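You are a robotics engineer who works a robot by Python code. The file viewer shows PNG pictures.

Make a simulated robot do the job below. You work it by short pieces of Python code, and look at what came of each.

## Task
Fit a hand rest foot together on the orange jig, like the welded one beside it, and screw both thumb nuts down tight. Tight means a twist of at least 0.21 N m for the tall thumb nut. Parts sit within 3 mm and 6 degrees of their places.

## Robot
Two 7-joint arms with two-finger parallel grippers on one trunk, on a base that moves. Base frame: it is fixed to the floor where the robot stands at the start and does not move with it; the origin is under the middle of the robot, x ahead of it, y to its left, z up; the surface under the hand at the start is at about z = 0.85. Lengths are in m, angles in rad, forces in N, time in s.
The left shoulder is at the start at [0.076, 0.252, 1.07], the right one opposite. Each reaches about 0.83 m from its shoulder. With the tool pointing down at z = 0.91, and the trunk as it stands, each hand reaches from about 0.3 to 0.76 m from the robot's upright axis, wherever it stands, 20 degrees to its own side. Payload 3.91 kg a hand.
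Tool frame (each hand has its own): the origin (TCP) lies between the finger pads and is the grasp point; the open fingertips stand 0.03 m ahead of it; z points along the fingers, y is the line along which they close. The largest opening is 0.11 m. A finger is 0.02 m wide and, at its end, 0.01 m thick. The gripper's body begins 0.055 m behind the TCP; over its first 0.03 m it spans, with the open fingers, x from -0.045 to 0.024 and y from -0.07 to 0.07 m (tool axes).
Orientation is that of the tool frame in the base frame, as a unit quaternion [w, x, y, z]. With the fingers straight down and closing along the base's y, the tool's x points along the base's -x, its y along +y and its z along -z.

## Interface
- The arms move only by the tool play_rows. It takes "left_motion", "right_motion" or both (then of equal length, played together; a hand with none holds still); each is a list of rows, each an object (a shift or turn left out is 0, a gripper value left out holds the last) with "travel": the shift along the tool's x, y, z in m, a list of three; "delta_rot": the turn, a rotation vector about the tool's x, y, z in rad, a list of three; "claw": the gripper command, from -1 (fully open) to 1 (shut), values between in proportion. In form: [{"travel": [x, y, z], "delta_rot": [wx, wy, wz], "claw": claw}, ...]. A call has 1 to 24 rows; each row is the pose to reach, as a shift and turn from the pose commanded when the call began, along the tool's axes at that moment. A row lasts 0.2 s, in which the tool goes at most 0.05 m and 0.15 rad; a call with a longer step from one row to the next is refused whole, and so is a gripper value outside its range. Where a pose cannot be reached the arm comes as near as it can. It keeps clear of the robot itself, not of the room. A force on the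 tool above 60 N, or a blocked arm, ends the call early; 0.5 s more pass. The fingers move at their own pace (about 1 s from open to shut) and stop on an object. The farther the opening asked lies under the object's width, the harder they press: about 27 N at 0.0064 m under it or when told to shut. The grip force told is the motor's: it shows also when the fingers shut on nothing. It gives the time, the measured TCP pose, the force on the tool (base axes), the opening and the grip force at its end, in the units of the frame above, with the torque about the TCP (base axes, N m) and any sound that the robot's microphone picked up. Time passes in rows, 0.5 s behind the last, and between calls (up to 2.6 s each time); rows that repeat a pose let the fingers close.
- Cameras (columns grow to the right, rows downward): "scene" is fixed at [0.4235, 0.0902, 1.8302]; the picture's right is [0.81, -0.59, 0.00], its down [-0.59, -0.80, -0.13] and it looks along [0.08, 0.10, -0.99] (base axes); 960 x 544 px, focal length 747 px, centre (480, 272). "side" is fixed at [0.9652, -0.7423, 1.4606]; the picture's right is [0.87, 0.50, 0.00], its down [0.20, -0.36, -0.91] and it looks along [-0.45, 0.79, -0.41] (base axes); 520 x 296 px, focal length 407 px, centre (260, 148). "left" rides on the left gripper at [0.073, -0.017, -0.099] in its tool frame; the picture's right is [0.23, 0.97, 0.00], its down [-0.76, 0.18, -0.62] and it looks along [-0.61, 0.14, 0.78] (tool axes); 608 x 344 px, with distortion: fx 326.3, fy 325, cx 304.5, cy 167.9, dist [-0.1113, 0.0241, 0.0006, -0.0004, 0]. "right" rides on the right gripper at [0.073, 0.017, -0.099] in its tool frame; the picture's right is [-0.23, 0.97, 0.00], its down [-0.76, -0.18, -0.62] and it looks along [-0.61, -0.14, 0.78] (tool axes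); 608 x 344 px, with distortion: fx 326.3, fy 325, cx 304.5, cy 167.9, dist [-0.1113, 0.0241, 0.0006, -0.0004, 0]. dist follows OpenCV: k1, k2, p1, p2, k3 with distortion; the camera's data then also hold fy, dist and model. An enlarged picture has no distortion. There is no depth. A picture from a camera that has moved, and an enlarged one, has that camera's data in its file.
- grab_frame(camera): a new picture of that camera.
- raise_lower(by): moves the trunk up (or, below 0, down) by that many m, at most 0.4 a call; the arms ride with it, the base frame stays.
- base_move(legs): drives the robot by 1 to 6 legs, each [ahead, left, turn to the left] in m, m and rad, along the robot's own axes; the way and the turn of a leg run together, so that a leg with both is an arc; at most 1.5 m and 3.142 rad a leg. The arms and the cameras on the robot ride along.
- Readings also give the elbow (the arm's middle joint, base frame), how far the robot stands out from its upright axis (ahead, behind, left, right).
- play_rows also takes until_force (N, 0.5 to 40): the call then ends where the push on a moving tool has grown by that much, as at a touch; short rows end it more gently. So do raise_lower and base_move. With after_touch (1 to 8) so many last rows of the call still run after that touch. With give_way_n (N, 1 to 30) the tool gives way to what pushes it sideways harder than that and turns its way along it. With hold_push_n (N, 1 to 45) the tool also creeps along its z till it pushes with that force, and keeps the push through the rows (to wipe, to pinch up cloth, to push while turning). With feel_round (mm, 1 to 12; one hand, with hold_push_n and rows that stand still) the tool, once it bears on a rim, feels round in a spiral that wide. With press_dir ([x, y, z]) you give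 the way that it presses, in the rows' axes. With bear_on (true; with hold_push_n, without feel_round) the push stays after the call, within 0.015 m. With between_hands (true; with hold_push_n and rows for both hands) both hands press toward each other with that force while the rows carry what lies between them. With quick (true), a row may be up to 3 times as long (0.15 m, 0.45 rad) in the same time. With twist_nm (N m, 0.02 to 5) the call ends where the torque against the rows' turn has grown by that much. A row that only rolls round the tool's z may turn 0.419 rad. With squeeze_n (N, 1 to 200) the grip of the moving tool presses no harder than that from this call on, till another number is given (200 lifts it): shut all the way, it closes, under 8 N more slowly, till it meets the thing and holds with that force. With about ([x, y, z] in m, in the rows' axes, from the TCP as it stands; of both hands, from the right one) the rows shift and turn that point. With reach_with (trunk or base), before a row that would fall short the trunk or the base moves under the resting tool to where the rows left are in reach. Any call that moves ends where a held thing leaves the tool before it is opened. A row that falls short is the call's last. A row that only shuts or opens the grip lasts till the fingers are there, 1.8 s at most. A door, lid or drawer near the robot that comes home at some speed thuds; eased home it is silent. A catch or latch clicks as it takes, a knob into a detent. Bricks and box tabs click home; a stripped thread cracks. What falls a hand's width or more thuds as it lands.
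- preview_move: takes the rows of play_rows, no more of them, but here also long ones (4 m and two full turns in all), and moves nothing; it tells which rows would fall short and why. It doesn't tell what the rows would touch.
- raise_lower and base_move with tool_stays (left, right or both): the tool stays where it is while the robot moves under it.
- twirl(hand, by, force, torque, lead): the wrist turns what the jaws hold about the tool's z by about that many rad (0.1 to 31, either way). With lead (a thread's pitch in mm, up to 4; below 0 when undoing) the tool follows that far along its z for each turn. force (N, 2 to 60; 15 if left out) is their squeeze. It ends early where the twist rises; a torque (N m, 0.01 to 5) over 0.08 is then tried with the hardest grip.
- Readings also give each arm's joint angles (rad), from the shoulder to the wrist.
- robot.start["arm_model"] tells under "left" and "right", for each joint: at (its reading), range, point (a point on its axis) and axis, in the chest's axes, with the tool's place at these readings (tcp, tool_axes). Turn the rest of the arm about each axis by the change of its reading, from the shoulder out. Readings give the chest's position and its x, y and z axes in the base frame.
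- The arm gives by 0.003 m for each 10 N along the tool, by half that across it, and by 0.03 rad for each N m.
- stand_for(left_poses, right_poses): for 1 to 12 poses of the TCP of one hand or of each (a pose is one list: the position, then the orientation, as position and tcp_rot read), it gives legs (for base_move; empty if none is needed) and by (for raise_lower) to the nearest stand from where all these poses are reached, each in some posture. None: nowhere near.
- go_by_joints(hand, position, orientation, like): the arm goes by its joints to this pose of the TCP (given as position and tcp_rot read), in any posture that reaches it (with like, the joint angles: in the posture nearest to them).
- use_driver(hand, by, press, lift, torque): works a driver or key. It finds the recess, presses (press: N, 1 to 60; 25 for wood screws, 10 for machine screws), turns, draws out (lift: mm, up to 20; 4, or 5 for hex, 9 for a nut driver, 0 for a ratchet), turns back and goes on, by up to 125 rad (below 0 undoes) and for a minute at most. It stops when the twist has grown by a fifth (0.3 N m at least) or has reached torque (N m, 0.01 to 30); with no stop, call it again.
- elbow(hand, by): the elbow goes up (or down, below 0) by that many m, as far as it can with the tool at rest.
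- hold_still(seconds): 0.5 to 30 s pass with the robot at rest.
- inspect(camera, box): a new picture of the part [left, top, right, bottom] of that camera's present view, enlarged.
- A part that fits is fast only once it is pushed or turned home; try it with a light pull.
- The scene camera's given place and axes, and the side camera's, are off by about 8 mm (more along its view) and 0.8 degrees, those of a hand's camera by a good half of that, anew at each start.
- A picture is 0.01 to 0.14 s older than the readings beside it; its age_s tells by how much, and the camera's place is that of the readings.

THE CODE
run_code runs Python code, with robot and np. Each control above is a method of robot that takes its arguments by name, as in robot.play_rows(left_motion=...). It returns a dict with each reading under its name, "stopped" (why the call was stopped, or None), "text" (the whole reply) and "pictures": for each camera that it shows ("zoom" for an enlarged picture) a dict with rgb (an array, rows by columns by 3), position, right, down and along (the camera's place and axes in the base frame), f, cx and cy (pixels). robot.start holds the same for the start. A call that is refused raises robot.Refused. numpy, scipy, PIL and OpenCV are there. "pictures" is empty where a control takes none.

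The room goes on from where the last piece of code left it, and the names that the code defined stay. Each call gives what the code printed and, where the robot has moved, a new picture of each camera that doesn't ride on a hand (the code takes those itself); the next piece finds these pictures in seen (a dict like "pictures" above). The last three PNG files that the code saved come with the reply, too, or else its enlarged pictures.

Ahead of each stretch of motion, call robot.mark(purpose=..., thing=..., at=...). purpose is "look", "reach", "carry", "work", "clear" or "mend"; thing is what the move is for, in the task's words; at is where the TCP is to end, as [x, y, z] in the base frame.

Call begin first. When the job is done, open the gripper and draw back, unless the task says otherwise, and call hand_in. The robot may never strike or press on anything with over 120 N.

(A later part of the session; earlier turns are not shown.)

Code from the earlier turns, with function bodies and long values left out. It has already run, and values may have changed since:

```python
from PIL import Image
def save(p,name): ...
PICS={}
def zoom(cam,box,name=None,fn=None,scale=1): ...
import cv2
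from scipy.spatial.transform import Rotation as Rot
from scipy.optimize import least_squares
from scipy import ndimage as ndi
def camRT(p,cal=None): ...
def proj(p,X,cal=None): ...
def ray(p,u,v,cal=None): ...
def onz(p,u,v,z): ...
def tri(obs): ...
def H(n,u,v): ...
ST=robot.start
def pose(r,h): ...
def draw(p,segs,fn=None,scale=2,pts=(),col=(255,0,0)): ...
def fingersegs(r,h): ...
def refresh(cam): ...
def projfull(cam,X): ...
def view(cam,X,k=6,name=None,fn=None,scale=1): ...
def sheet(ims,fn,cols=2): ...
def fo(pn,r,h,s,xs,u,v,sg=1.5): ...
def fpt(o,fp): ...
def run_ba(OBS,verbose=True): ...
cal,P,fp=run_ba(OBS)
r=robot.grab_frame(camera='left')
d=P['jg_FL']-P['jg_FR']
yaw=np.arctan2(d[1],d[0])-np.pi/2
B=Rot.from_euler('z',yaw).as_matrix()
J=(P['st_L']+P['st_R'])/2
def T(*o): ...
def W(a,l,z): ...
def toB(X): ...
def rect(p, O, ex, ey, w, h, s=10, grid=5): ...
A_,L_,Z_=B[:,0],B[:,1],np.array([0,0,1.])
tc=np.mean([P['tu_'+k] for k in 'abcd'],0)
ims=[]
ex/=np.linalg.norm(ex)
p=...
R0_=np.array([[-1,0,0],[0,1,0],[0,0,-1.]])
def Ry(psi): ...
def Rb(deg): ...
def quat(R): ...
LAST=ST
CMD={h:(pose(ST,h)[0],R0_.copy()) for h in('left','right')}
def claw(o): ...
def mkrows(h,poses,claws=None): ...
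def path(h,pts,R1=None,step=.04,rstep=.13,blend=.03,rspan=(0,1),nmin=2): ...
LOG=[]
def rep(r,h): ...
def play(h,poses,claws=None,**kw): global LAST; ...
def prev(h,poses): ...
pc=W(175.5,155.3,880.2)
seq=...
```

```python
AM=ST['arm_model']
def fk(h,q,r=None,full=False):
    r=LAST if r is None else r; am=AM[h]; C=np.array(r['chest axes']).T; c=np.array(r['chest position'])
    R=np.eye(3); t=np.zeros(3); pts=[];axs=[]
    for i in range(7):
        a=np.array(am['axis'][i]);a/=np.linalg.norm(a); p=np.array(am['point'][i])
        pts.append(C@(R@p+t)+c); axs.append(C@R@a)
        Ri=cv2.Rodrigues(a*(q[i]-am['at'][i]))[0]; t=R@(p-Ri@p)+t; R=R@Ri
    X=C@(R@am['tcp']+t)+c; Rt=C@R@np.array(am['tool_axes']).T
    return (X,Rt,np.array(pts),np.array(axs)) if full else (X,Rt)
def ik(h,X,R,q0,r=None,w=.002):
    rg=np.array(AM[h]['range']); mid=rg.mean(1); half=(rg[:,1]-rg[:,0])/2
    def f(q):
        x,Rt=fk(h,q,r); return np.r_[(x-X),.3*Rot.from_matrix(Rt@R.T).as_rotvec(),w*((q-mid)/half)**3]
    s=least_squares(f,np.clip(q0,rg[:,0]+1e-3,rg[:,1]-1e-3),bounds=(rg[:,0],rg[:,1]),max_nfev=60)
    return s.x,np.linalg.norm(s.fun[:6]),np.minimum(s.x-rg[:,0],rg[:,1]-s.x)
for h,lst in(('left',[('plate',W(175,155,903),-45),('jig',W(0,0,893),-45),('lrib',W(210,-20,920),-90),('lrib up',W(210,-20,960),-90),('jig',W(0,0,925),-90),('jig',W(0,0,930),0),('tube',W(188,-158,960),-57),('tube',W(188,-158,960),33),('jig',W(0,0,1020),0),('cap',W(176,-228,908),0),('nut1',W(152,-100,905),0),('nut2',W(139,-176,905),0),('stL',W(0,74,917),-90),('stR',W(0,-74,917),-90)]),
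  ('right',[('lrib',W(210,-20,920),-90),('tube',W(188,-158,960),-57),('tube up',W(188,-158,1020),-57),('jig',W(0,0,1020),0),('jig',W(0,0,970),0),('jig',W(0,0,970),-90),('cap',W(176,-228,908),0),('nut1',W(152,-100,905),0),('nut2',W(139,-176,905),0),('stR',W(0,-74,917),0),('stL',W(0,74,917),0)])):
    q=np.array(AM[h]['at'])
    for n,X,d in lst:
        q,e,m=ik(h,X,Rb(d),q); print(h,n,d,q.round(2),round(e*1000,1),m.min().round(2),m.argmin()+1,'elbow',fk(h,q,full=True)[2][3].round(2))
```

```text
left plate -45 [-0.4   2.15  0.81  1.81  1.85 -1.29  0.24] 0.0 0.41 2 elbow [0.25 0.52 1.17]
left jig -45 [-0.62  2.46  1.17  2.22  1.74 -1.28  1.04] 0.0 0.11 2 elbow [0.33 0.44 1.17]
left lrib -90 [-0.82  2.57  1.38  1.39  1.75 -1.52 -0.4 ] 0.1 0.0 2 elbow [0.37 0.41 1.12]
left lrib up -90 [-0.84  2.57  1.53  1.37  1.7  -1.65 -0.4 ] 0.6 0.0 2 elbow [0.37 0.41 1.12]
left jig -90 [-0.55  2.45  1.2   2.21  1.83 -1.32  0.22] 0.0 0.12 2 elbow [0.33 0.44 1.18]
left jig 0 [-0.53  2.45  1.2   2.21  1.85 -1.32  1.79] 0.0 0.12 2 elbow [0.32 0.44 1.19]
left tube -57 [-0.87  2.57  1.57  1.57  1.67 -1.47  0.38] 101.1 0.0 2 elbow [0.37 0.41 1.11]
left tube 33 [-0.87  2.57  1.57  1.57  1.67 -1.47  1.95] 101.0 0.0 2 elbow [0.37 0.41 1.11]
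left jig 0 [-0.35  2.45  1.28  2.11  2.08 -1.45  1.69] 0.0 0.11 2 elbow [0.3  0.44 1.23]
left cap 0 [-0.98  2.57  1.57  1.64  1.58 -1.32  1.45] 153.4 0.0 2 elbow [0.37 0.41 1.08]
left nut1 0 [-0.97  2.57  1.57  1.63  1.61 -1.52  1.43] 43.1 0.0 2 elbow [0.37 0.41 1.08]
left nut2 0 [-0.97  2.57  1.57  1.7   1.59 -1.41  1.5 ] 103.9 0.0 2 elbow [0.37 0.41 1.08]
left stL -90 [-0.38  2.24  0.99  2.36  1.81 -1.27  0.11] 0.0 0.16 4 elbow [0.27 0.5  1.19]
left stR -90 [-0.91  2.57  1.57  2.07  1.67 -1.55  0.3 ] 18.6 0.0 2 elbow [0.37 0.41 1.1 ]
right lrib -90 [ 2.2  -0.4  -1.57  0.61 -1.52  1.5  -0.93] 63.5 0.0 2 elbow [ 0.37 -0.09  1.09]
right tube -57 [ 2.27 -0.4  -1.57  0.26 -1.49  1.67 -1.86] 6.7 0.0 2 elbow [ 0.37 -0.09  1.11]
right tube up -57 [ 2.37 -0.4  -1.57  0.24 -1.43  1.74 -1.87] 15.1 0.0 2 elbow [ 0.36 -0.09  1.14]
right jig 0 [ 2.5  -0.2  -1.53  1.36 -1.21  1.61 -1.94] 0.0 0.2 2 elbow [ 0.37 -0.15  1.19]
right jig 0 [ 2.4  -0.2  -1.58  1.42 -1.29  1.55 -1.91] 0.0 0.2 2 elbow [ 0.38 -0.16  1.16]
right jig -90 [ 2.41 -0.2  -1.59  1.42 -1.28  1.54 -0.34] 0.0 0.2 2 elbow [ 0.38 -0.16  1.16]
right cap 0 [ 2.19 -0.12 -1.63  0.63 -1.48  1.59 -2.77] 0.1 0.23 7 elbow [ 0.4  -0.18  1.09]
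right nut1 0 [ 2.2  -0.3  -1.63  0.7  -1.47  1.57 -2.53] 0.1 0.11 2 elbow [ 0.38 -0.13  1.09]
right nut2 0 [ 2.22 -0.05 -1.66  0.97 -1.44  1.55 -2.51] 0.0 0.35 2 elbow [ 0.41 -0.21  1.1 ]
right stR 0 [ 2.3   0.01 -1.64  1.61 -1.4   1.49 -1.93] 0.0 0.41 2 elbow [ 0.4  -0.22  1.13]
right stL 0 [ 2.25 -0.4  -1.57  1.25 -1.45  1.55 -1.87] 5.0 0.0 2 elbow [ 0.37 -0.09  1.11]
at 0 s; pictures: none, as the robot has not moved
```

```python
robot.mark(purpose='reach',thing='cross-shaped base plate of the hand rest foot',at=(pc+[0,0,.0235]).tolist())
ps=path('left',[pc+[0,0,.10],pc+[0,0,.052]],Rb(-45))
r=play('left',ps,[claw(.098)]*len(ps)); rL1=r
print(r['text']); print(r['pictures'].keys())
refresh('left'); p=zoom('left',[60,0,560,283],'L1'); 
def plate_segs(c,ang=0,R=None):
    R=B@Rot.from_euler('z',ang).as_matrix() if R is None else R
    w,a,l=21.6,57.6,89.7
    o=np.array([[w,l],[w,w],[a,w],[a,-w],[w,-w],[w,-l],[-w,-l],[-w,-w],[-a,-w],[-a,w],[-w,w],[-w,l],[w,l]])
    S=[o]; th=np.linspace(0,2*np.pi,33)
    for s in(-1,1):
        S.append(np.c_[5.3*np.cos(th),s*74.15+5.3*np.sin(th)])
        S.append(np.array([[3,9.1],[3,-9.1],[-3,-9.1],[-3,9.1],[3,9.1]])+[0,s*38.1])
        S.append(np.array([[9.1,3],[9.1,-3],[-9.1,-3],[-9.1,3],[9.1,3]])+[s*28.1,0])
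    return [np.c_[s,np.zeros(len(s))]/1000@R.T+c for s in S]
draw(p,plate_segs(pc)+fingersegs(r,'left'),'a.png');
t,R=pose(r,'left'); print(R.T@(p['position']-t))
```

```text
t=2.5 left B=[176.3 152.5 932.2] cmd=[175.5 155.3 932.2] yaw,tilt=[-45.02   0.19   0.13] F=[ 0.5 -0.1  0.1] M=[ 0.    0.01 -0.02] open=0.098 grip=0.0 q=[-0.262, 2.206, 0.707, 1.792, 1.948, -1.286, 0.206] stopped=None
    {"left joints allow a turn about the tool's z of": [3.142, -2.967]}
time_s: 2.5
left_position: [0.508, 0.3584, 0.9322]
left_tcp_rot: [-0.002, 0.203, 0.979, 0.0]
left_wrist_force: [0.5, 0.1, 0.1]
left_torque: [0.0, 0.01, -0.02]
left_opening: 0.098
left_gripper_force: 0.0
left_joint angles: [-0.262, 2.206, 0.707, 1.792, 1.948, -1.286, 0.206]
left_elbow: [0.2479, 0.5076, 1.1983]
right_position: [0.4238, -0.0825, 1.1072]
right_tcp_rot: [0.0, 0.0, 1.0, 0.0]
right_wrist_force: [-0.9, -0.1, -0.5]
right_torque: [-0.01, 0.01, 0.03]
right_opening: 0.1101
right_gripper_force: 0.1
right_joint angles: [2.367, 0.394, -1.145, 1.784, -1.213, 2.011, -1.621]
right_elbow: [0.3831, -0.3563, 1.1607]
left joints allow a turn about the tool's z of: [3.142, -2.967]
trunk travel left (down, up): [-0.333, 0.181]
robot x, y, heading: [-0.002, 0.0039, -0.003]
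stands out: [0.558, 0.31, 0.589, 0.425]
chest position: [0.0581, -0.0002, 1.0801]
chest axes: [[0.8497, 0.0, -0.5273], [0.0, 1.0, 0.0], [0.5273, 0.0, 0.8497]]
dict_keys([])
[ 0.0769 -0.0169 -0.0973]
at 2 s; pictures: scene, side, a.png
```

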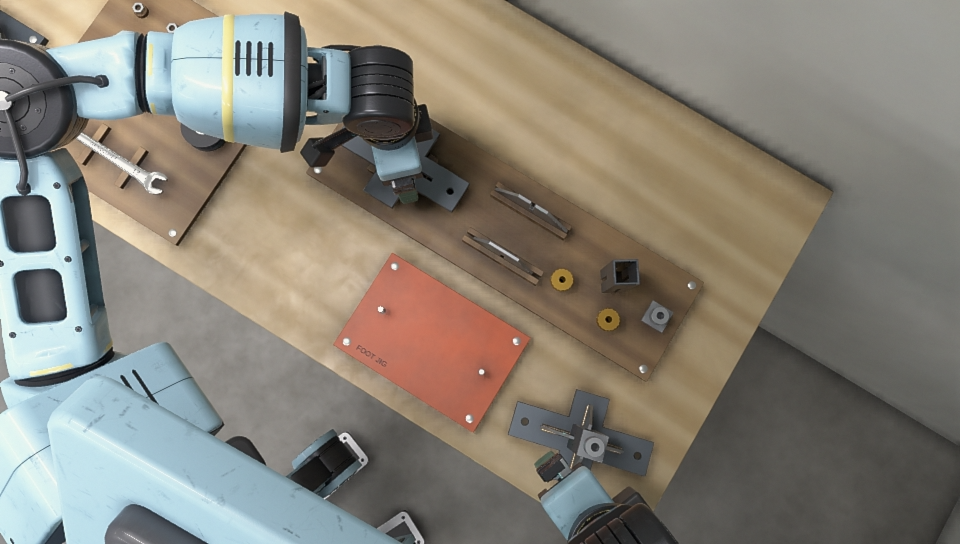

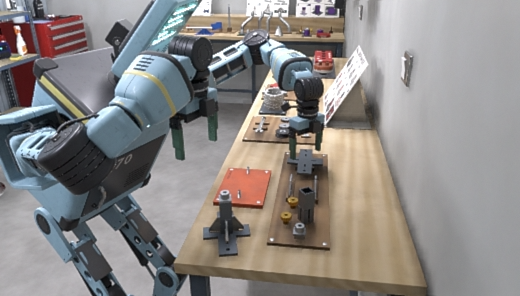

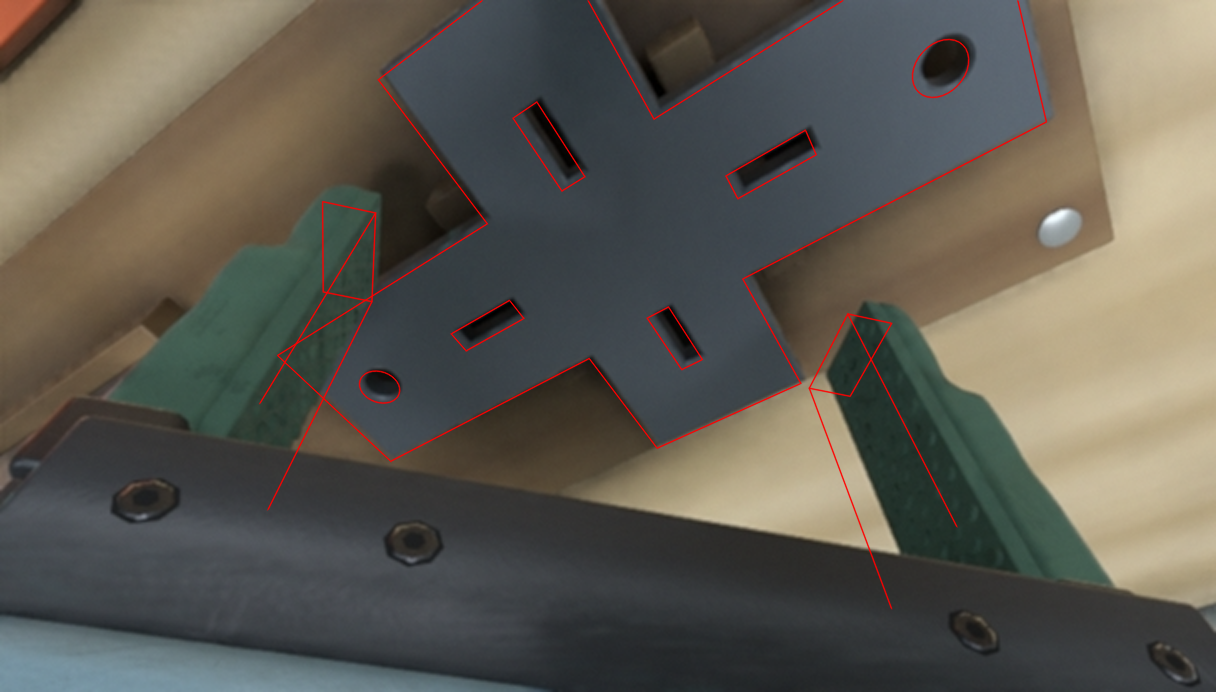

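```python
r=robot.preview_move(left_motion=[{'travel':[0,0,0.001]}]); print(r.keys()); print(r['text'])
for h in('left','right'):
    for k in range(2):
        p=refresh(h); t,R=pose(LAST,h); print(h,p['position'],R.T@(p['position']-t),p['along'],p['right'])
print(PICS['L1']['position'])
print(fk('left',LAST['left_joint angles'])[0],LAST['left_position'],CMD['left'][0])
print(fk('right',LAST['right_joint angles'])[0],LAST['right_position'])
```

```text
dict_keys(['stopped', 'text', 'every row is in reach', 'pictures'])
every row is in reach
left [0.4311 0.3734 1.0298] [ 0.0769 -0.0169 -0.0973] [ 0.6135 -0.1115 -0.7818] [ 0.1787  0.9839 -0.0001]
left [0.4311 0.3734 1.0298] [ 0.0769 -0.0169 -0.0973] [ 0.6135 -0.1115 -0.7818] [ 0.1787  0.9839 -0.0001]
right [ 0.3504 -0.0665  1.2061] [ 0.0734  0.016  -0.0989] [ 0.6066 -0.1428 -0.7821] [0.2296 0.9733 0.0005]
right [ 0.3504 -0.0665  1.2061] [ 0.0734  0.016  -0.0989] [ 0.6066 -0.1428 -0.7821] [0.2296 0.9733 0.0005]
[0.4311 0.3734 1.0298]
[0.5056 0.3593 0.9329] [0.508, 0.3584, 0.9322] [0.5062 0.3607 0.9322]
[ 0.4229 -0.0831  1.1081] [0.4238, -0.0825, 1.1072]
at 2 s; pictures: scene, side
```

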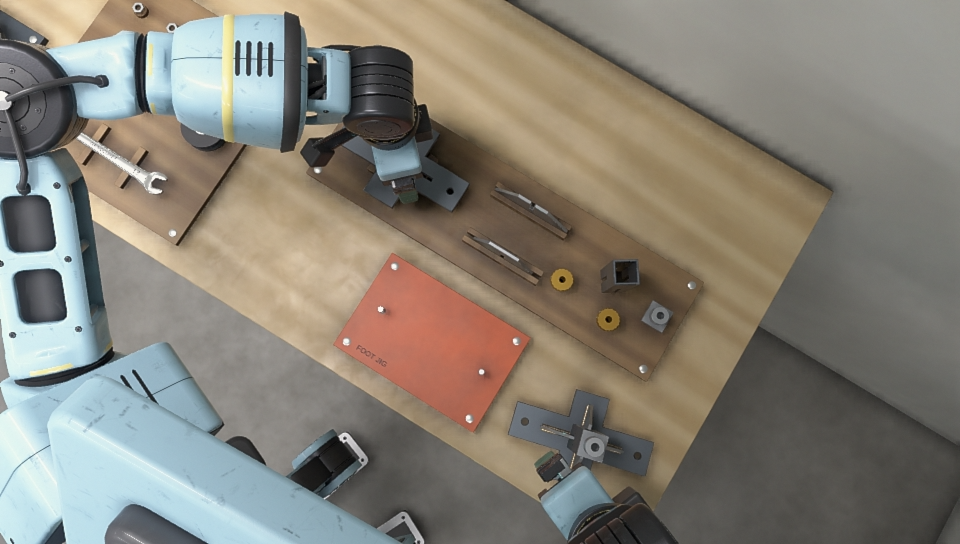

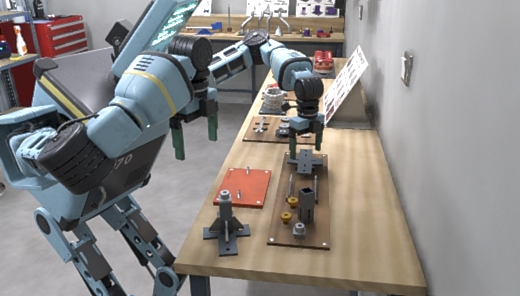

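```python
MOUNT={}
for h,pn in(('left','L0_plate'),('right','R0_ribs')):
    t,R=pose(ST,h); Rc,tc_=camRT(PICS[pn]); MOUNT[h]=(R.T@(tc_-t),R.T@Rc); print(h,MOUNT[h][0])
_camRT=camRT
def camRT(p,cal=None):
    if 'tool' in p:
        t,R=p['tool']['pose']; m,Rm=MOUNT[p['cam']]; return R@Rm,t+R@m
    return _camRT(p,cal)
STANDS={}
def stand(h,name):
    f=refresh(h); S={'pose':(CMD[h][0].copy(),pose(LAST,h)[1]),'cmd':CMD[h],'r':LAST,'h':h,'pics':[],'full':f,'name':name}; f['tool']=S; STANDS[name]=S; return S
def hz(S,box):
    p=zoom(S['h'],box); p['tool']=S; S['pics'].append(p); return p
def hv(S,X,k):
    p=view(S['h'],X,k); p['tool']=S; S['pics'].append(p); return p
def tiles(S,x0=90,x1=540,y0=0,y1=230,k=3):
    w,h=608/k,344/k; out=[]
    for y in np.linspace(y0,y1-h,int(np.ceil((y1-y0)/h-.05))):
        for x in np.linspace(x0,x1-w,int(np.ceil((x1-x0)/w-.05))): out.append(hz(S,[x,y,x+w,y+h]))
    return out
def sample(segs,ds=.001,trim=.0006):
    I=[]
    for k,s in enumerate(segs):
        for i in range(len(s)-1):
            L=np.linalg.norm(s[i+1]-s[i])
            if L<2.5*ds: I.append((k,i,.5))
            else: I+=[(k,i,f) for f in np.linspace(trim/L,1-trim/L,int(L/ds))]
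    off=np.r_[0,np.cumsum([len(s) for s in segs])]
    return np.array([off[k]+i for k,i,f in I]),np.array([f for k,i,f in I]),np.array([k for k,i,f in I])
def spts(segs,I):
    V=np.concatenate(segs); a,b=V[I[0]],V[I[0]+1]; return a+(b-a)*I[1][:,None],b-a
def prep(p):
    if '_g' not in p:
        im=p['rgb'].astype(np.float32); p['_g']=cv2.GaussianBlur(im,(0,0),.8)
        b=cv2.GaussianBlur(im,(0,0),2); g=(b[...,1]>b[...,0]*1.18)&(b[...,1]>b[...,2]*1.03)
        p['_m']=ndi.binary_dilation(ndi.binary_opening(g,iterations=2),iterations=4)
    return p['_g']
def find(p,X,D,rng,thr=3,mask=True):
    g=prep(p); uv=proj(p,X); d=proj(p,X+D*1e-3)-uv; d/=np.linalg.norm(d,axis=1,keepdims=True)+1e-12; n=np.c_[-d[:,1],d[:,0]]
    Hh,Ww=g.shape[:2]; ok=(uv[:,0]>rng+2)&(uv[:,0]<Ww-rng-2)&(uv[:,1]>rng+2)&(uv[:,1]<Hh-rng-2)
    s=np.arange(-rng-1,rng+1.01,.25); Q=uv[:,None,:]+s[None,:,None]*n[:,None,:]-.5
    prof=np.mean([cv2.remap(g,(Q[...,0]+k*d[:,None,0]).astype(np.float32),(Q[...,1]+k*d[:,None,1]).astype(np.float32),cv2.INTER_CUBIC) for k in(-2,-1,0,1,2)],0)
    G=np.linalg.norm(prof[:,8:]-prof[:,:-8],axis=2)/2/np.sqrt(3); s=s[4:-4]
    pk=np.zeros_like(G,bool); pk[:,1:-1]=(G[:,1:-1]>=G[:,:-2])&(G[:,1:-1]>G[:,2:])&(G[:,1:-1]>thr)
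    sc=pk*np.sqrt(G)*np.exp(-.5*(s/(rng*.6))**2); j=sc.argmax(1); ok&=sc.max(1)>0
    E=uv+s[j][:,None]*n
    if mask: ok&=~p['_m'][np.clip(E[:,1].astype(int),0,Hh-1),np.clip(E[:,0].astype(int),0,Ww-1)]
    return ok,E,n
def efit(model,x0,sig,rngs=(12,7,4,3),thr=2,ds=.001,verbose=True):
    # model(x) -> list of (picture, segs); may set poses as side effect
    x0=np.array(x0,float); x=x0.copy(); sig=np.array(sig,float)
    for rng in rngs:
        M=model(x); data=[]
        for p,segs in M:
            I=sample(segs,ds); X,D=spts(segs,I); ok,E,n=find(p,X,D,rng,thr); data.append(((I[0][ok],I[1][ok]),E[ok],n[ok]))
        def res(x):
            return np.concatenate([((proj(p,spts(segs,I)[0])-E)*n).sum(1) for (p,segs),(I,E,n) in zip(model(x),data) if len(E)]+[np.repeat((x-x0)/sig*.25,64)])
        s=least_squares(res,x,loss='cauchy',f_scale=max(.7,rng/5),diff_step=None,x_scale=np.minimum(sig,1)); x=s.x
    model(x); e=s.fun[:-64*len(x)]
    if verbose: print('fit',x.round(2),'n',[len(d[1]) for d in data],'med px',np.median(np.abs(e)).round(2))
    return x
def dpose(P0,x): return P0[0]+B@np.asarray(x[:3])/1000, Rot.from_rotvec(B@np.radians(x[3:6])).as_matrix()@P0[1]
def show(Pz,lab='',ref=R0_): print(lab,toB(Pz[0]).round(2),'yaw,rotL,rotA',Rot.from_matrix(B.T@Pz[1]@ref.T).as_euler('zyx',degrees=True).round(2))
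def locate(S,segs,pics=None,sig=(3,3,3,.5,.5,.5),**kw):
    P0=S['pose']; pics=S['pics'] if pics is None else pics
    def model(x): S['pose']=dpose(P0,x); return [(p,segs) for p in pics]
    efit(model,np.zeros(6),sig,**kw); show(S['pose'],'tool seen'); show(S['cmd'],'cmd'); show(pose(S['r'],S['h']),'read')
# plate in the scene picture
x=efit(lambda x:[(PICS['c_plate'],plate_segs(W(x[0],x[1],880.2),np.radians(x[2])))],[175.5,155.3,0],[2,2,2],rngs=(3,2))
pc=W(x[0],x[1],880.2); pang=np.radians(x[2])
S=stand('left','L1'); tl=tiles(S,y1=200); locate(S,plate_segs(pc,pang))
sheet([draw(p,plate_segs(pc,pang),None,1) for p in tl],'a.png',3)
```

```text
left [ 0.0707 -0.0208 -0.1038]
right [ 0.0684  0.019  -0.0985]
fit [175.48 155.36   0.  ] n [760] med px 0.75
fit [ 1.64 -0.4  -1.47 -0.22  1.25 -0.25] n [113, 211, 160, 173, 286, 117] med px 0.64
tool seen [177.14 154.9  930.73] yaw,rotL,rotA [-45.27   1.44  -0.09]
cmd [175.5 155.3 932.2] yaw,rotL,rotA [-45.   0.  -0.]
read [176.33 152.48 932.2 ] yaw,rotL,rotA [-45.02   0.19   0.13]
at 2 s; pictures: a.png
```

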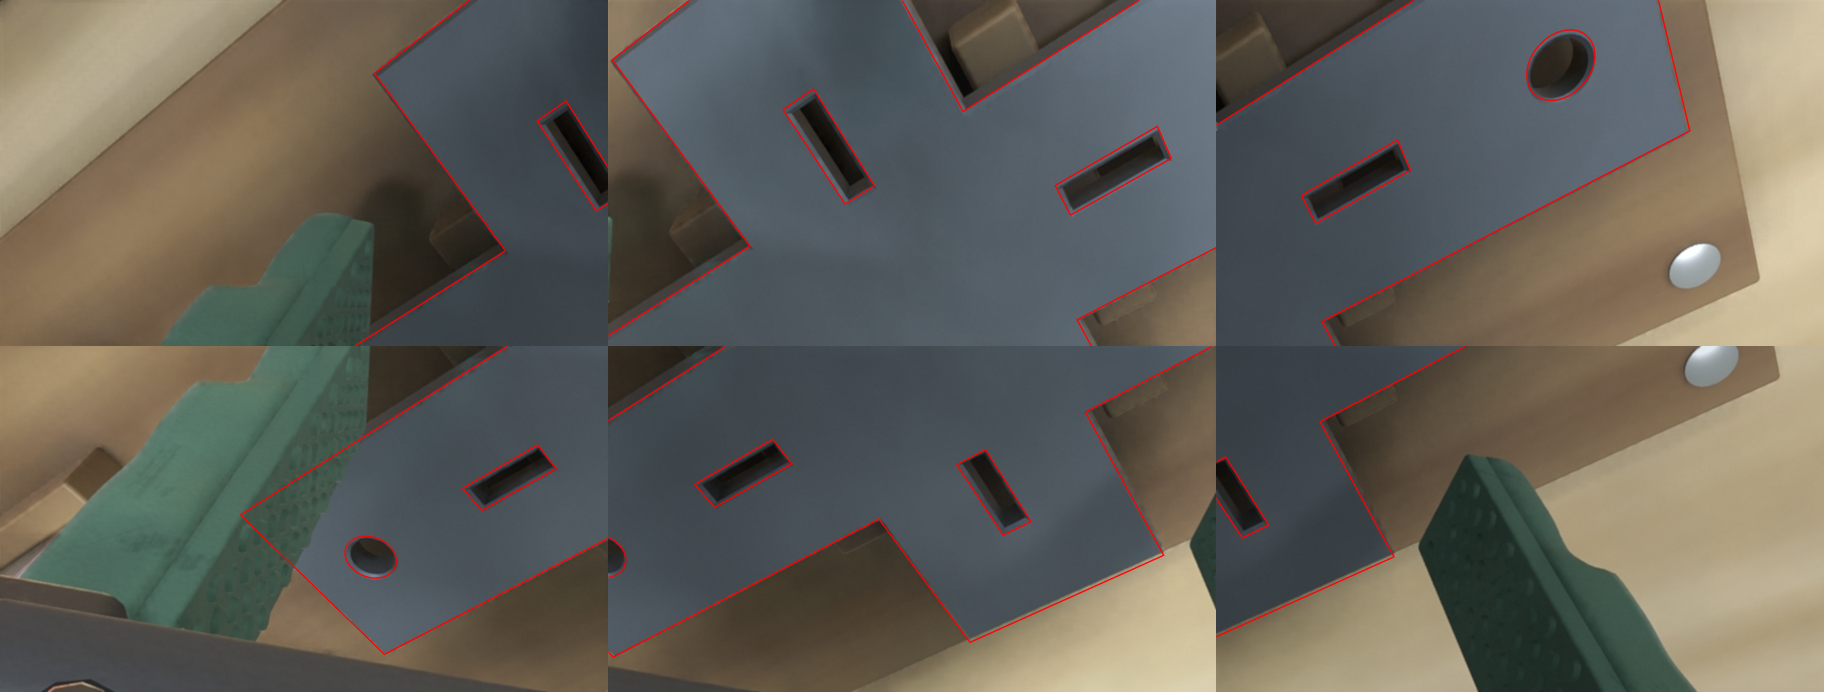

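```python
def plate_vis(c,R,campos,thick=8):
    # rims of slots and holes, far-side top edges, near-side bottom edges
    S=plate_segs(c,R=R); out=S[1:]; o=S[0]
    for a,b in zip(o[:-1],o[1:]):
        d=(b-a)/np.linalg.norm(b-a); n=np.cross(R[:,2],d); v=campos-(a+b)/2; v-=d*(v@d); v/=np.linalg.norm(v)
        if n@v<-.15: out.append(np.array([a+d*.004,b-d*.004])+n*.0004-R[:,2]*.0004)
    return out
S['pose']=(CMD['left'][0].copy(),pose(LAST,'left')[1])
sg=plate_vis(pc,B,camRT(tl[0])[1])
locate(S,sg,sig=(3,3,3,.05,.05,.05))
locate(S,sg,sig=(3,3,3,1,1,1),rngs=(4,3,2),thr=1)
sheet([draw(p,sg,None,1) for p in tl],'a.png',3)
sheet([p['rgb'] for p in tl],'b.png',3)
refresh('side'); p=view('side',pc+[0,0,.02],5,'s_L1')
def fsegs(Pz,o):
    t,R=Pz; o=o/2+.0009; S=[]
    for s in(-1,1):
        S.append(np.array([[.0098,s*o,-.03],[.0098,s*o,.0304],[-.0098,s*o,.0304],[-.0098,s*o,-.03]])@R.T+t)
    return S
draw(p,fsegs(S['pose'],.098)+plate_segs(pc),'c.png',2);
```

```text
fit [-0.12 -0.52 -0.95 -0.   -0.06 -0.06] n [58, 123, 138, 150, 236, 88] med px 0.41
tool seen [175.38 154.78 931.25] yaw,rotL,rotA [-45.08   0.14   0.12]
cmd [175.5 155.3 932.2] yaw,rotL,rotA [-45.   0.  -0.]
read [176.33 152.48 932.2 ] yaw,rotL,rotA [-45.02   0.19   0.13]
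fit [-0.2  -0.   -0.18 -0.02 -0.26 -0.01] n [43, 114, 147, 151, 232, 91] med px 0.26
tool seen [175.18 154.78 931.07] yaw,rotL,rotA [-45.09  -0.12   0.1 ]
cmd [175.5 155.3 932.2] yaw,rotL,rotA [-45.   0.  -0.]
read [176.33 152.48 932.2 ] yaw,rotL,rotA [-45.02   0.19   0.13]
at 2 s; pictures: a.png, b.png, c.png
```

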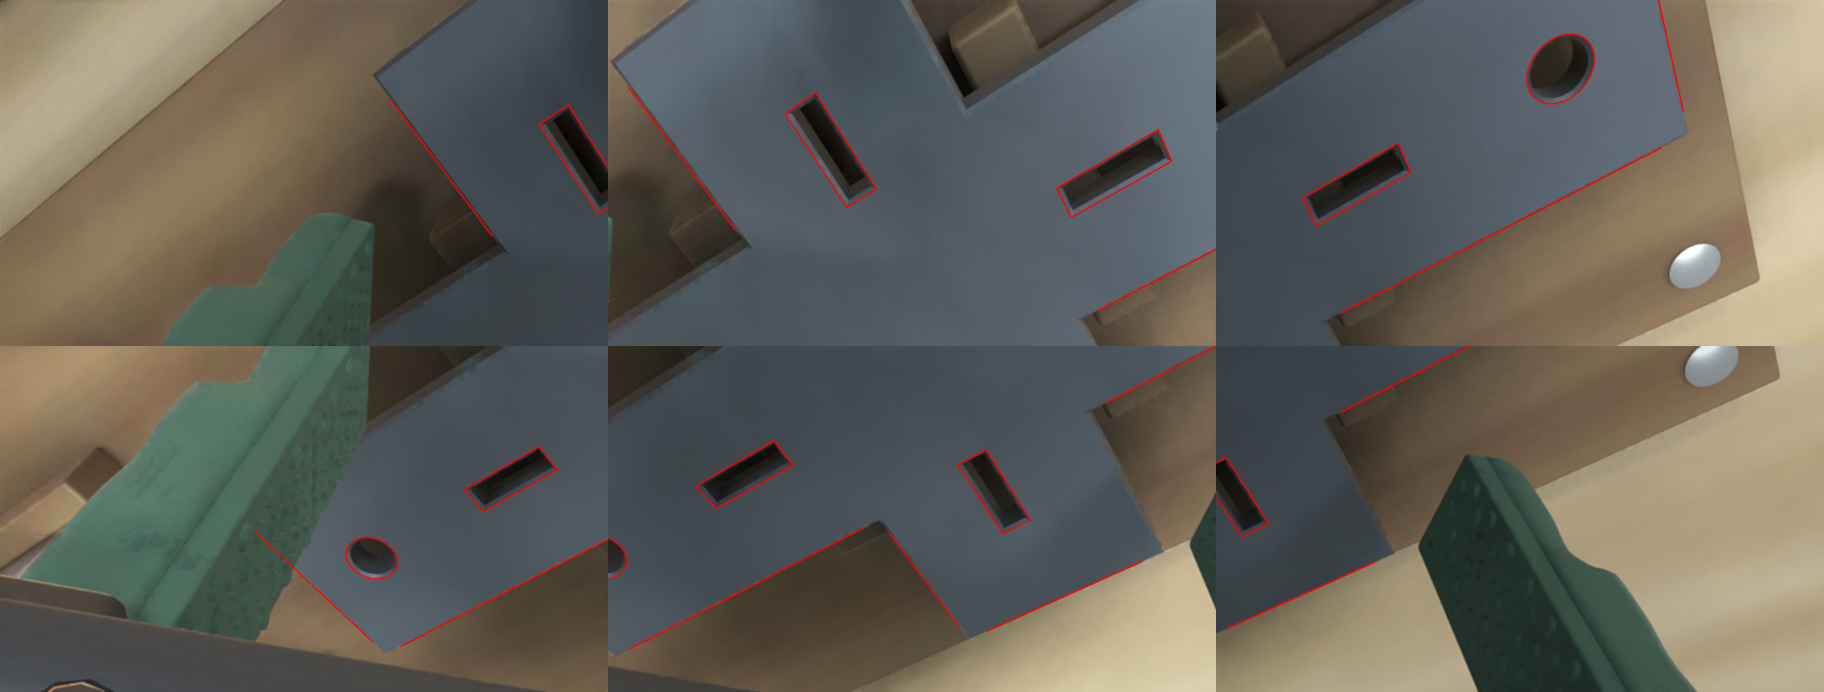

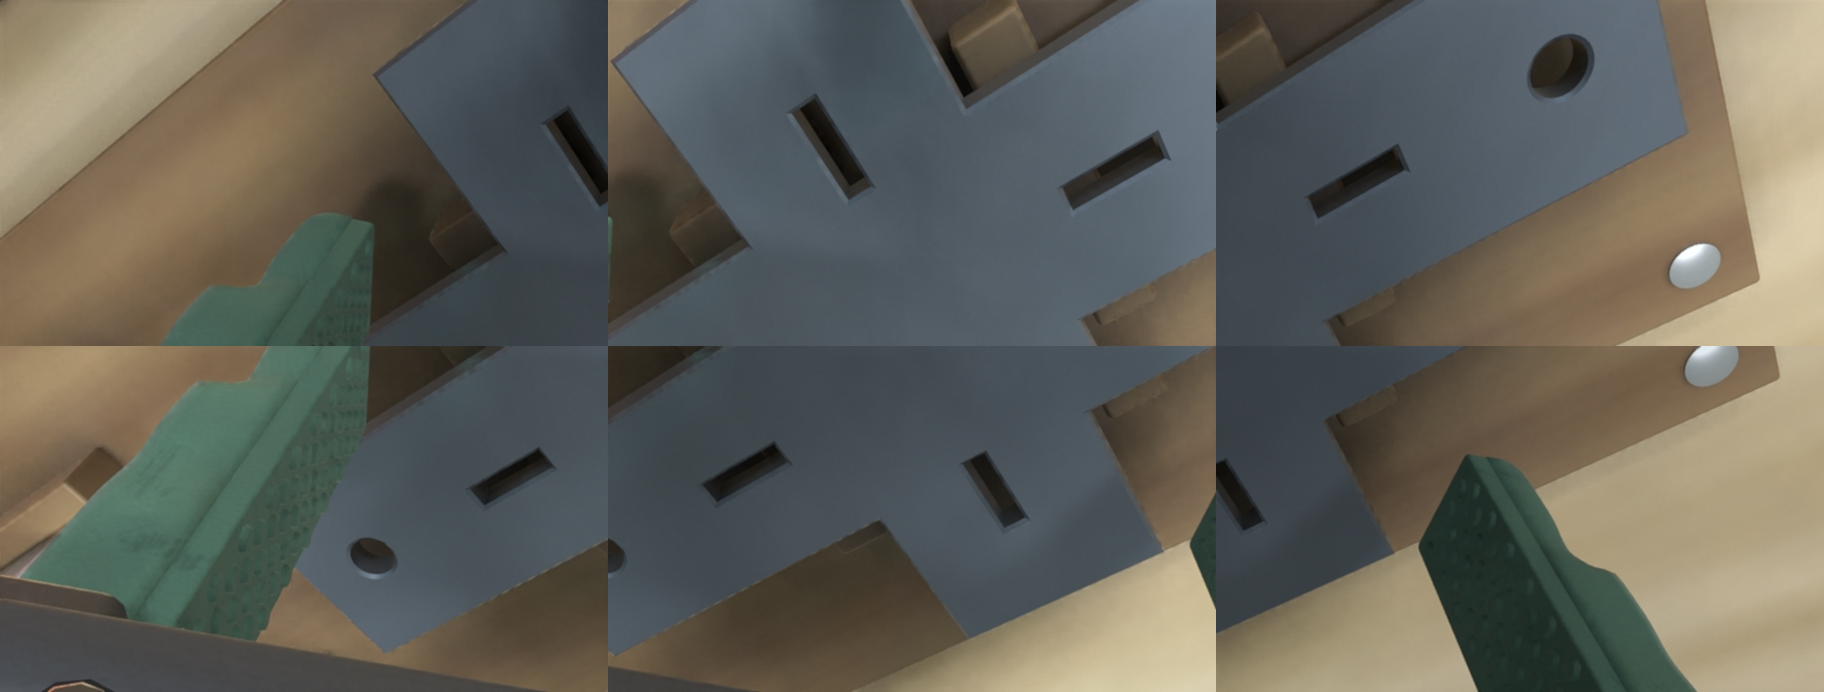

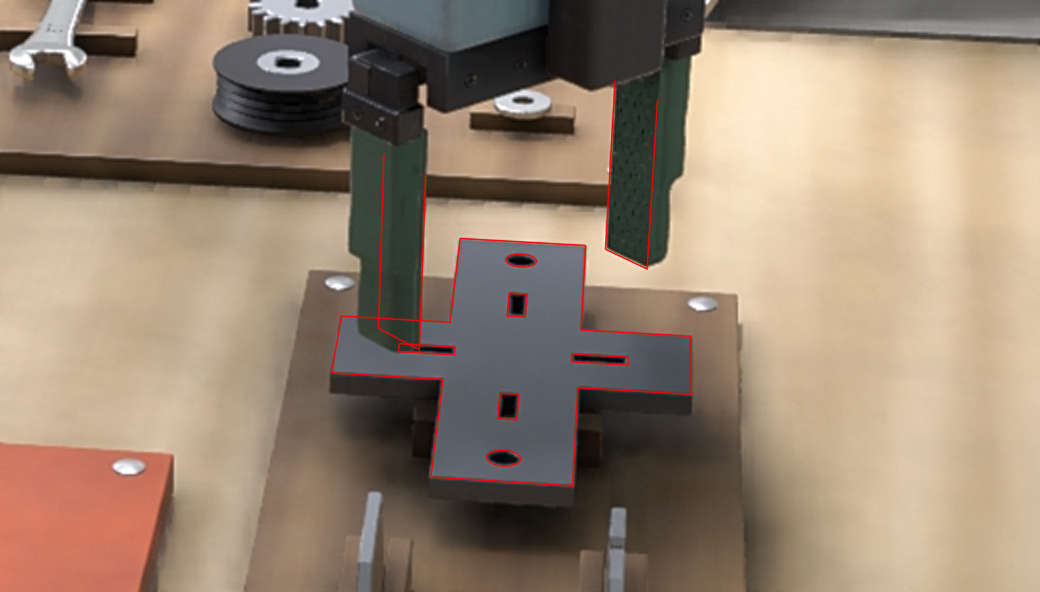

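```python
def dB(a,l,z): return B@np.array([a,l,z],float)/1000
ps=path('left',[CMD['left'][0]+dB(.25,.55,-27.4)],step=.01)
r=play('left',ps,until_force=6)
if not r['stopped']:
    r=play('left',[CMD['left']],[1])
S=stand('left','L2'); tl=tiles(S,y1=200); sg=plate_vis(pc,B,camRT(tl[0])[1]); S['pose']=(S['pose'][0]+dB(-.25,-.55,-1.1),S['pose'][1])
locate(S,sg,sig=(3,3,3,.05,.05,.05)); locate(S,sg,sig=(3,3,3,1,1,1),rngs=(4,3,2),thr=1)
sheet([draw(p,sg,None,1) for p in tl],'a.png',3)
p=view('side',pc+[0,0,.02],6,None,'b.png',2)
```

```text
t=4.1 left B=[176.4 156.  905.3] cmd=[175.8 155.8 904.8] yaw,tilt=[-44.91   0.16  -0.03] F=[ 0.6 -0.4 -1. ] M=[-0.   -0.01 -0.04] open=0.098 grip=0.1 q=[-0.309, 2.204, 0.686, 1.799, 1.915, -1.227, 0.213] stopped=None
    {"left joints allow a turn about the tool's z of": [3.142, -2.967]}
t=5.2 left B=[176.1 155.6 905.5] cmd=[175.8 155.8 904.8] yaw,tilt=[-44.91   0.16  -0.03] F=[-0.1  0.1 -0.3] M=[0.03 0.07 0.04] open=0.0816 grip=27.4 q=[-0.307, 2.204, 0.688, 1.801, 1.915, -1.227, 0.215] stopped=None
    {'left_mean force': [-0.04, -0.69, -0.11], 'right_mean force': [0.2, -0.25, 0.01], "left joints allow a turn about the tool's z of": [3.142, -2.967]}
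fit [ 0.14  0.03  0.88  0.03 -0.05 -0.23] n [55, 99, 142, 100, 181, 104] med px 0.26
tool seen [175.64 155.33 904.58] yaw,rotL,rotA [-45.14   0.11  -0.01]
cmd [175.75 155.85 904.8 ] yaw,rotL,rotA [-45.   0.  -0.]
read [176.05 155.6  905.5 ] yaw,rotL,rotA [-44.91   0.16  -0.03]
fit [-0.07 -0.05 -0.1   0.08 -0.22  0.01] n [44, 91, 145, 94, 178, 106] med px 0.26
tool seen [175.57 155.28 904.48] yaw,rotL,rotA [-45.14  -0.11   0.07]
cmd [175.75 155.85 904.8 ] yaw,rotL,rotA [-45.   0.  -0.]
read [176.05 155.6  905.5 ] yaw,rotL,rotA [-44.91   0.16  -0.03]
at 5 s; pictures: scene, side, a.png, b.png
```

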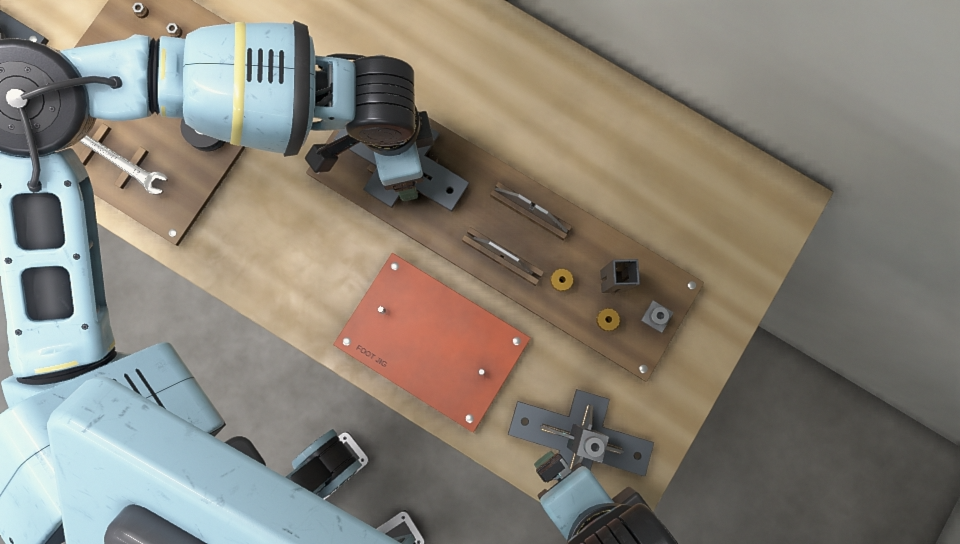

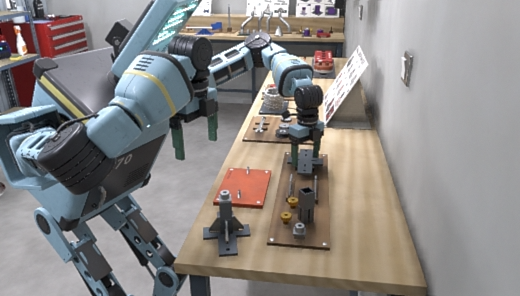

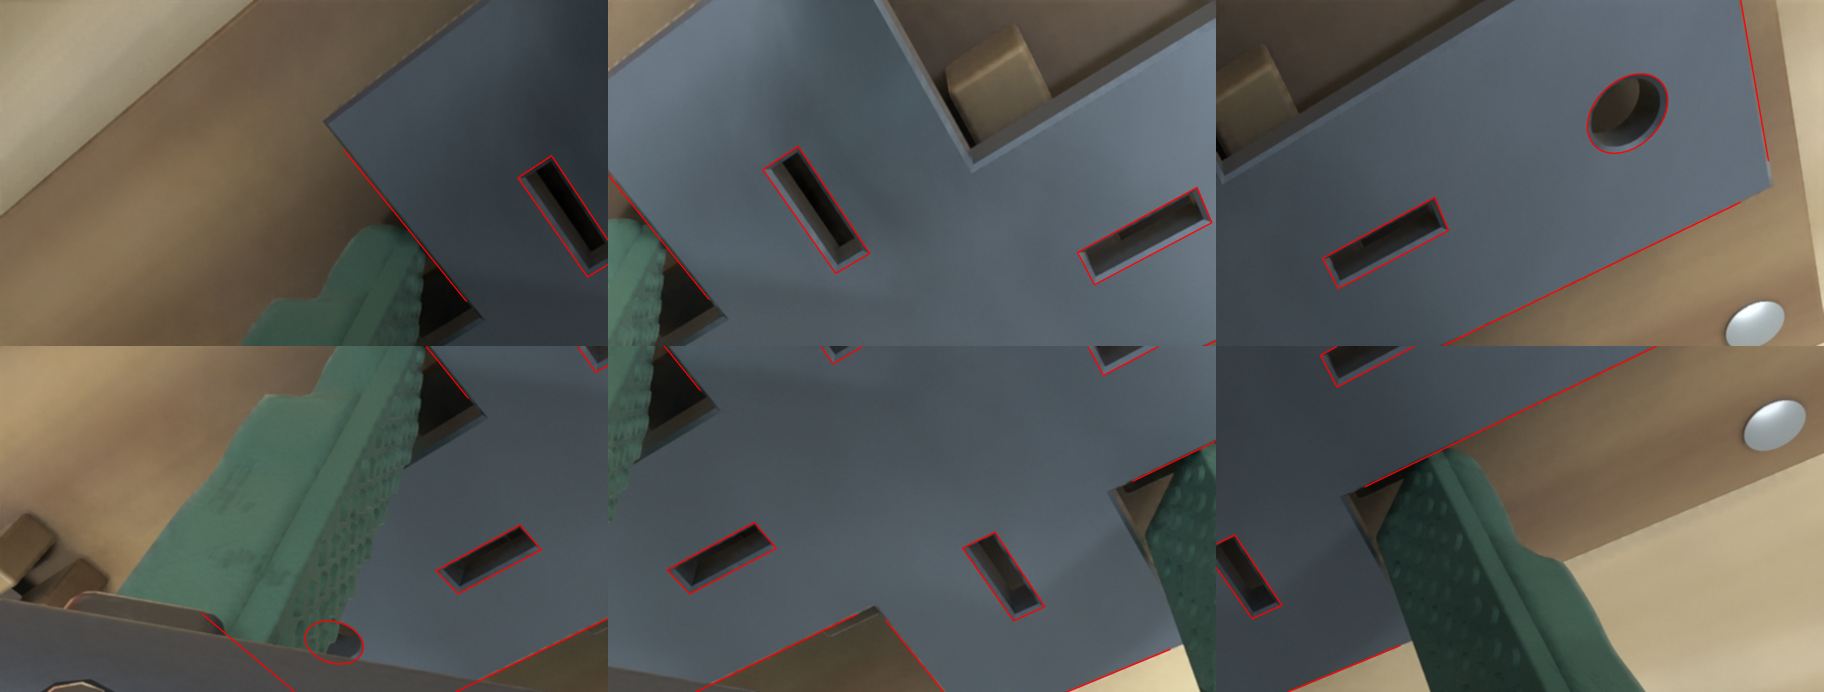

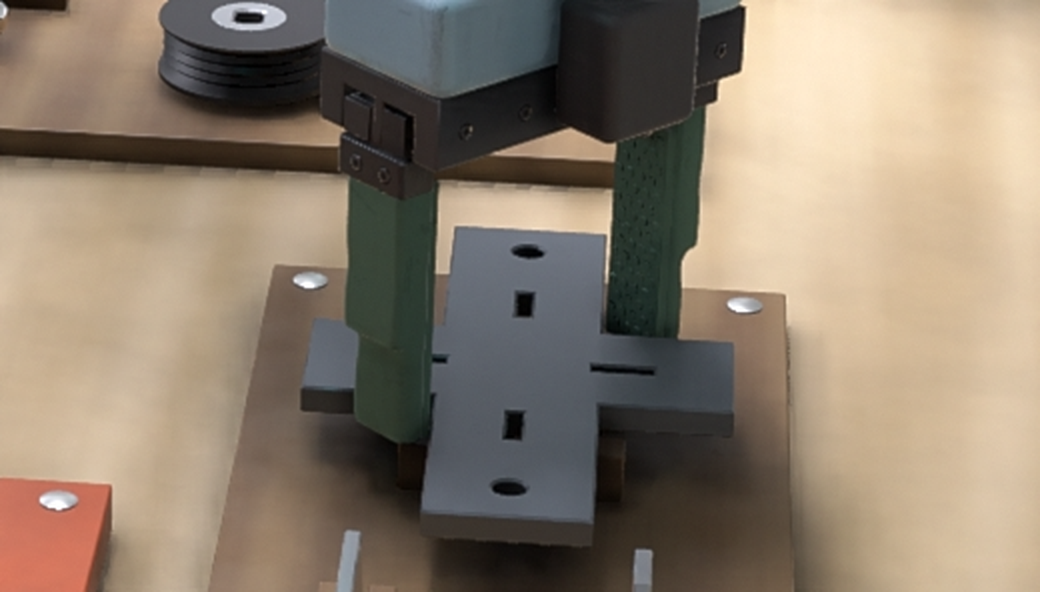

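```python
tS,RS=S['pose']; HELD=(RS.T@(pc-tS),RS.T@B)
robot.mark(purpose='carry',thing='base plate onto the studs of the orange jig',at=W(0,0,894).tolist())
c=CMD['left'][0]
ps=path('left',[c+[0,0,.06],W(0.2,0.5,962),W(0.2,0.5,928)],step=.025,blend=.035)
print(len(ps)); r=play('left',ps)
S=stand('left','L3'); tl=tiles(S,y1=200)
def held(S): t,R=S['pose']; return t+R@HELD[0],R@HELD[1]
hc,hR=held(S); sg=plate_vis(hc,hR,camRT(tl[0])[1])
sheet([draw(p,sg,None,1) for p in tl],'a.png',3)
p=view('side',hc,5,'s_L3'); draw(p,plate_segs(hc,R=hR),'b.png',2)
p=view('scene',hc,4,'c_L3'); draw(p,plate_segs(hc,R=hR),'c.png',1.5);
```

```text
17
t=6.8 left B=[157.6 136.4 963.7] cmd=[157.6 136.4 963.7] yaw,tilt=[-44.78  -0.16   0.03] F=[-0.5  0.4  0.9] M=[ 0.01 -0.    0.02] open=0.0 grip=19.4 q=[-0.194, 2.234, 0.728, 1.836, 1.995, -1.332, 0.264] stopped=stopped in row 6 (left hand): the held thing left the tool; the commanded pose is now the measured one
    {"left joints allow a turn about the tool's z of": [3.316, -2.967], 'stopped in row 6 (left hand)': 'the held thing left the tool; the commanded pose is now the measured one'}
at 7 s; pictures: scene, side, a.png, b.png, c.png
```

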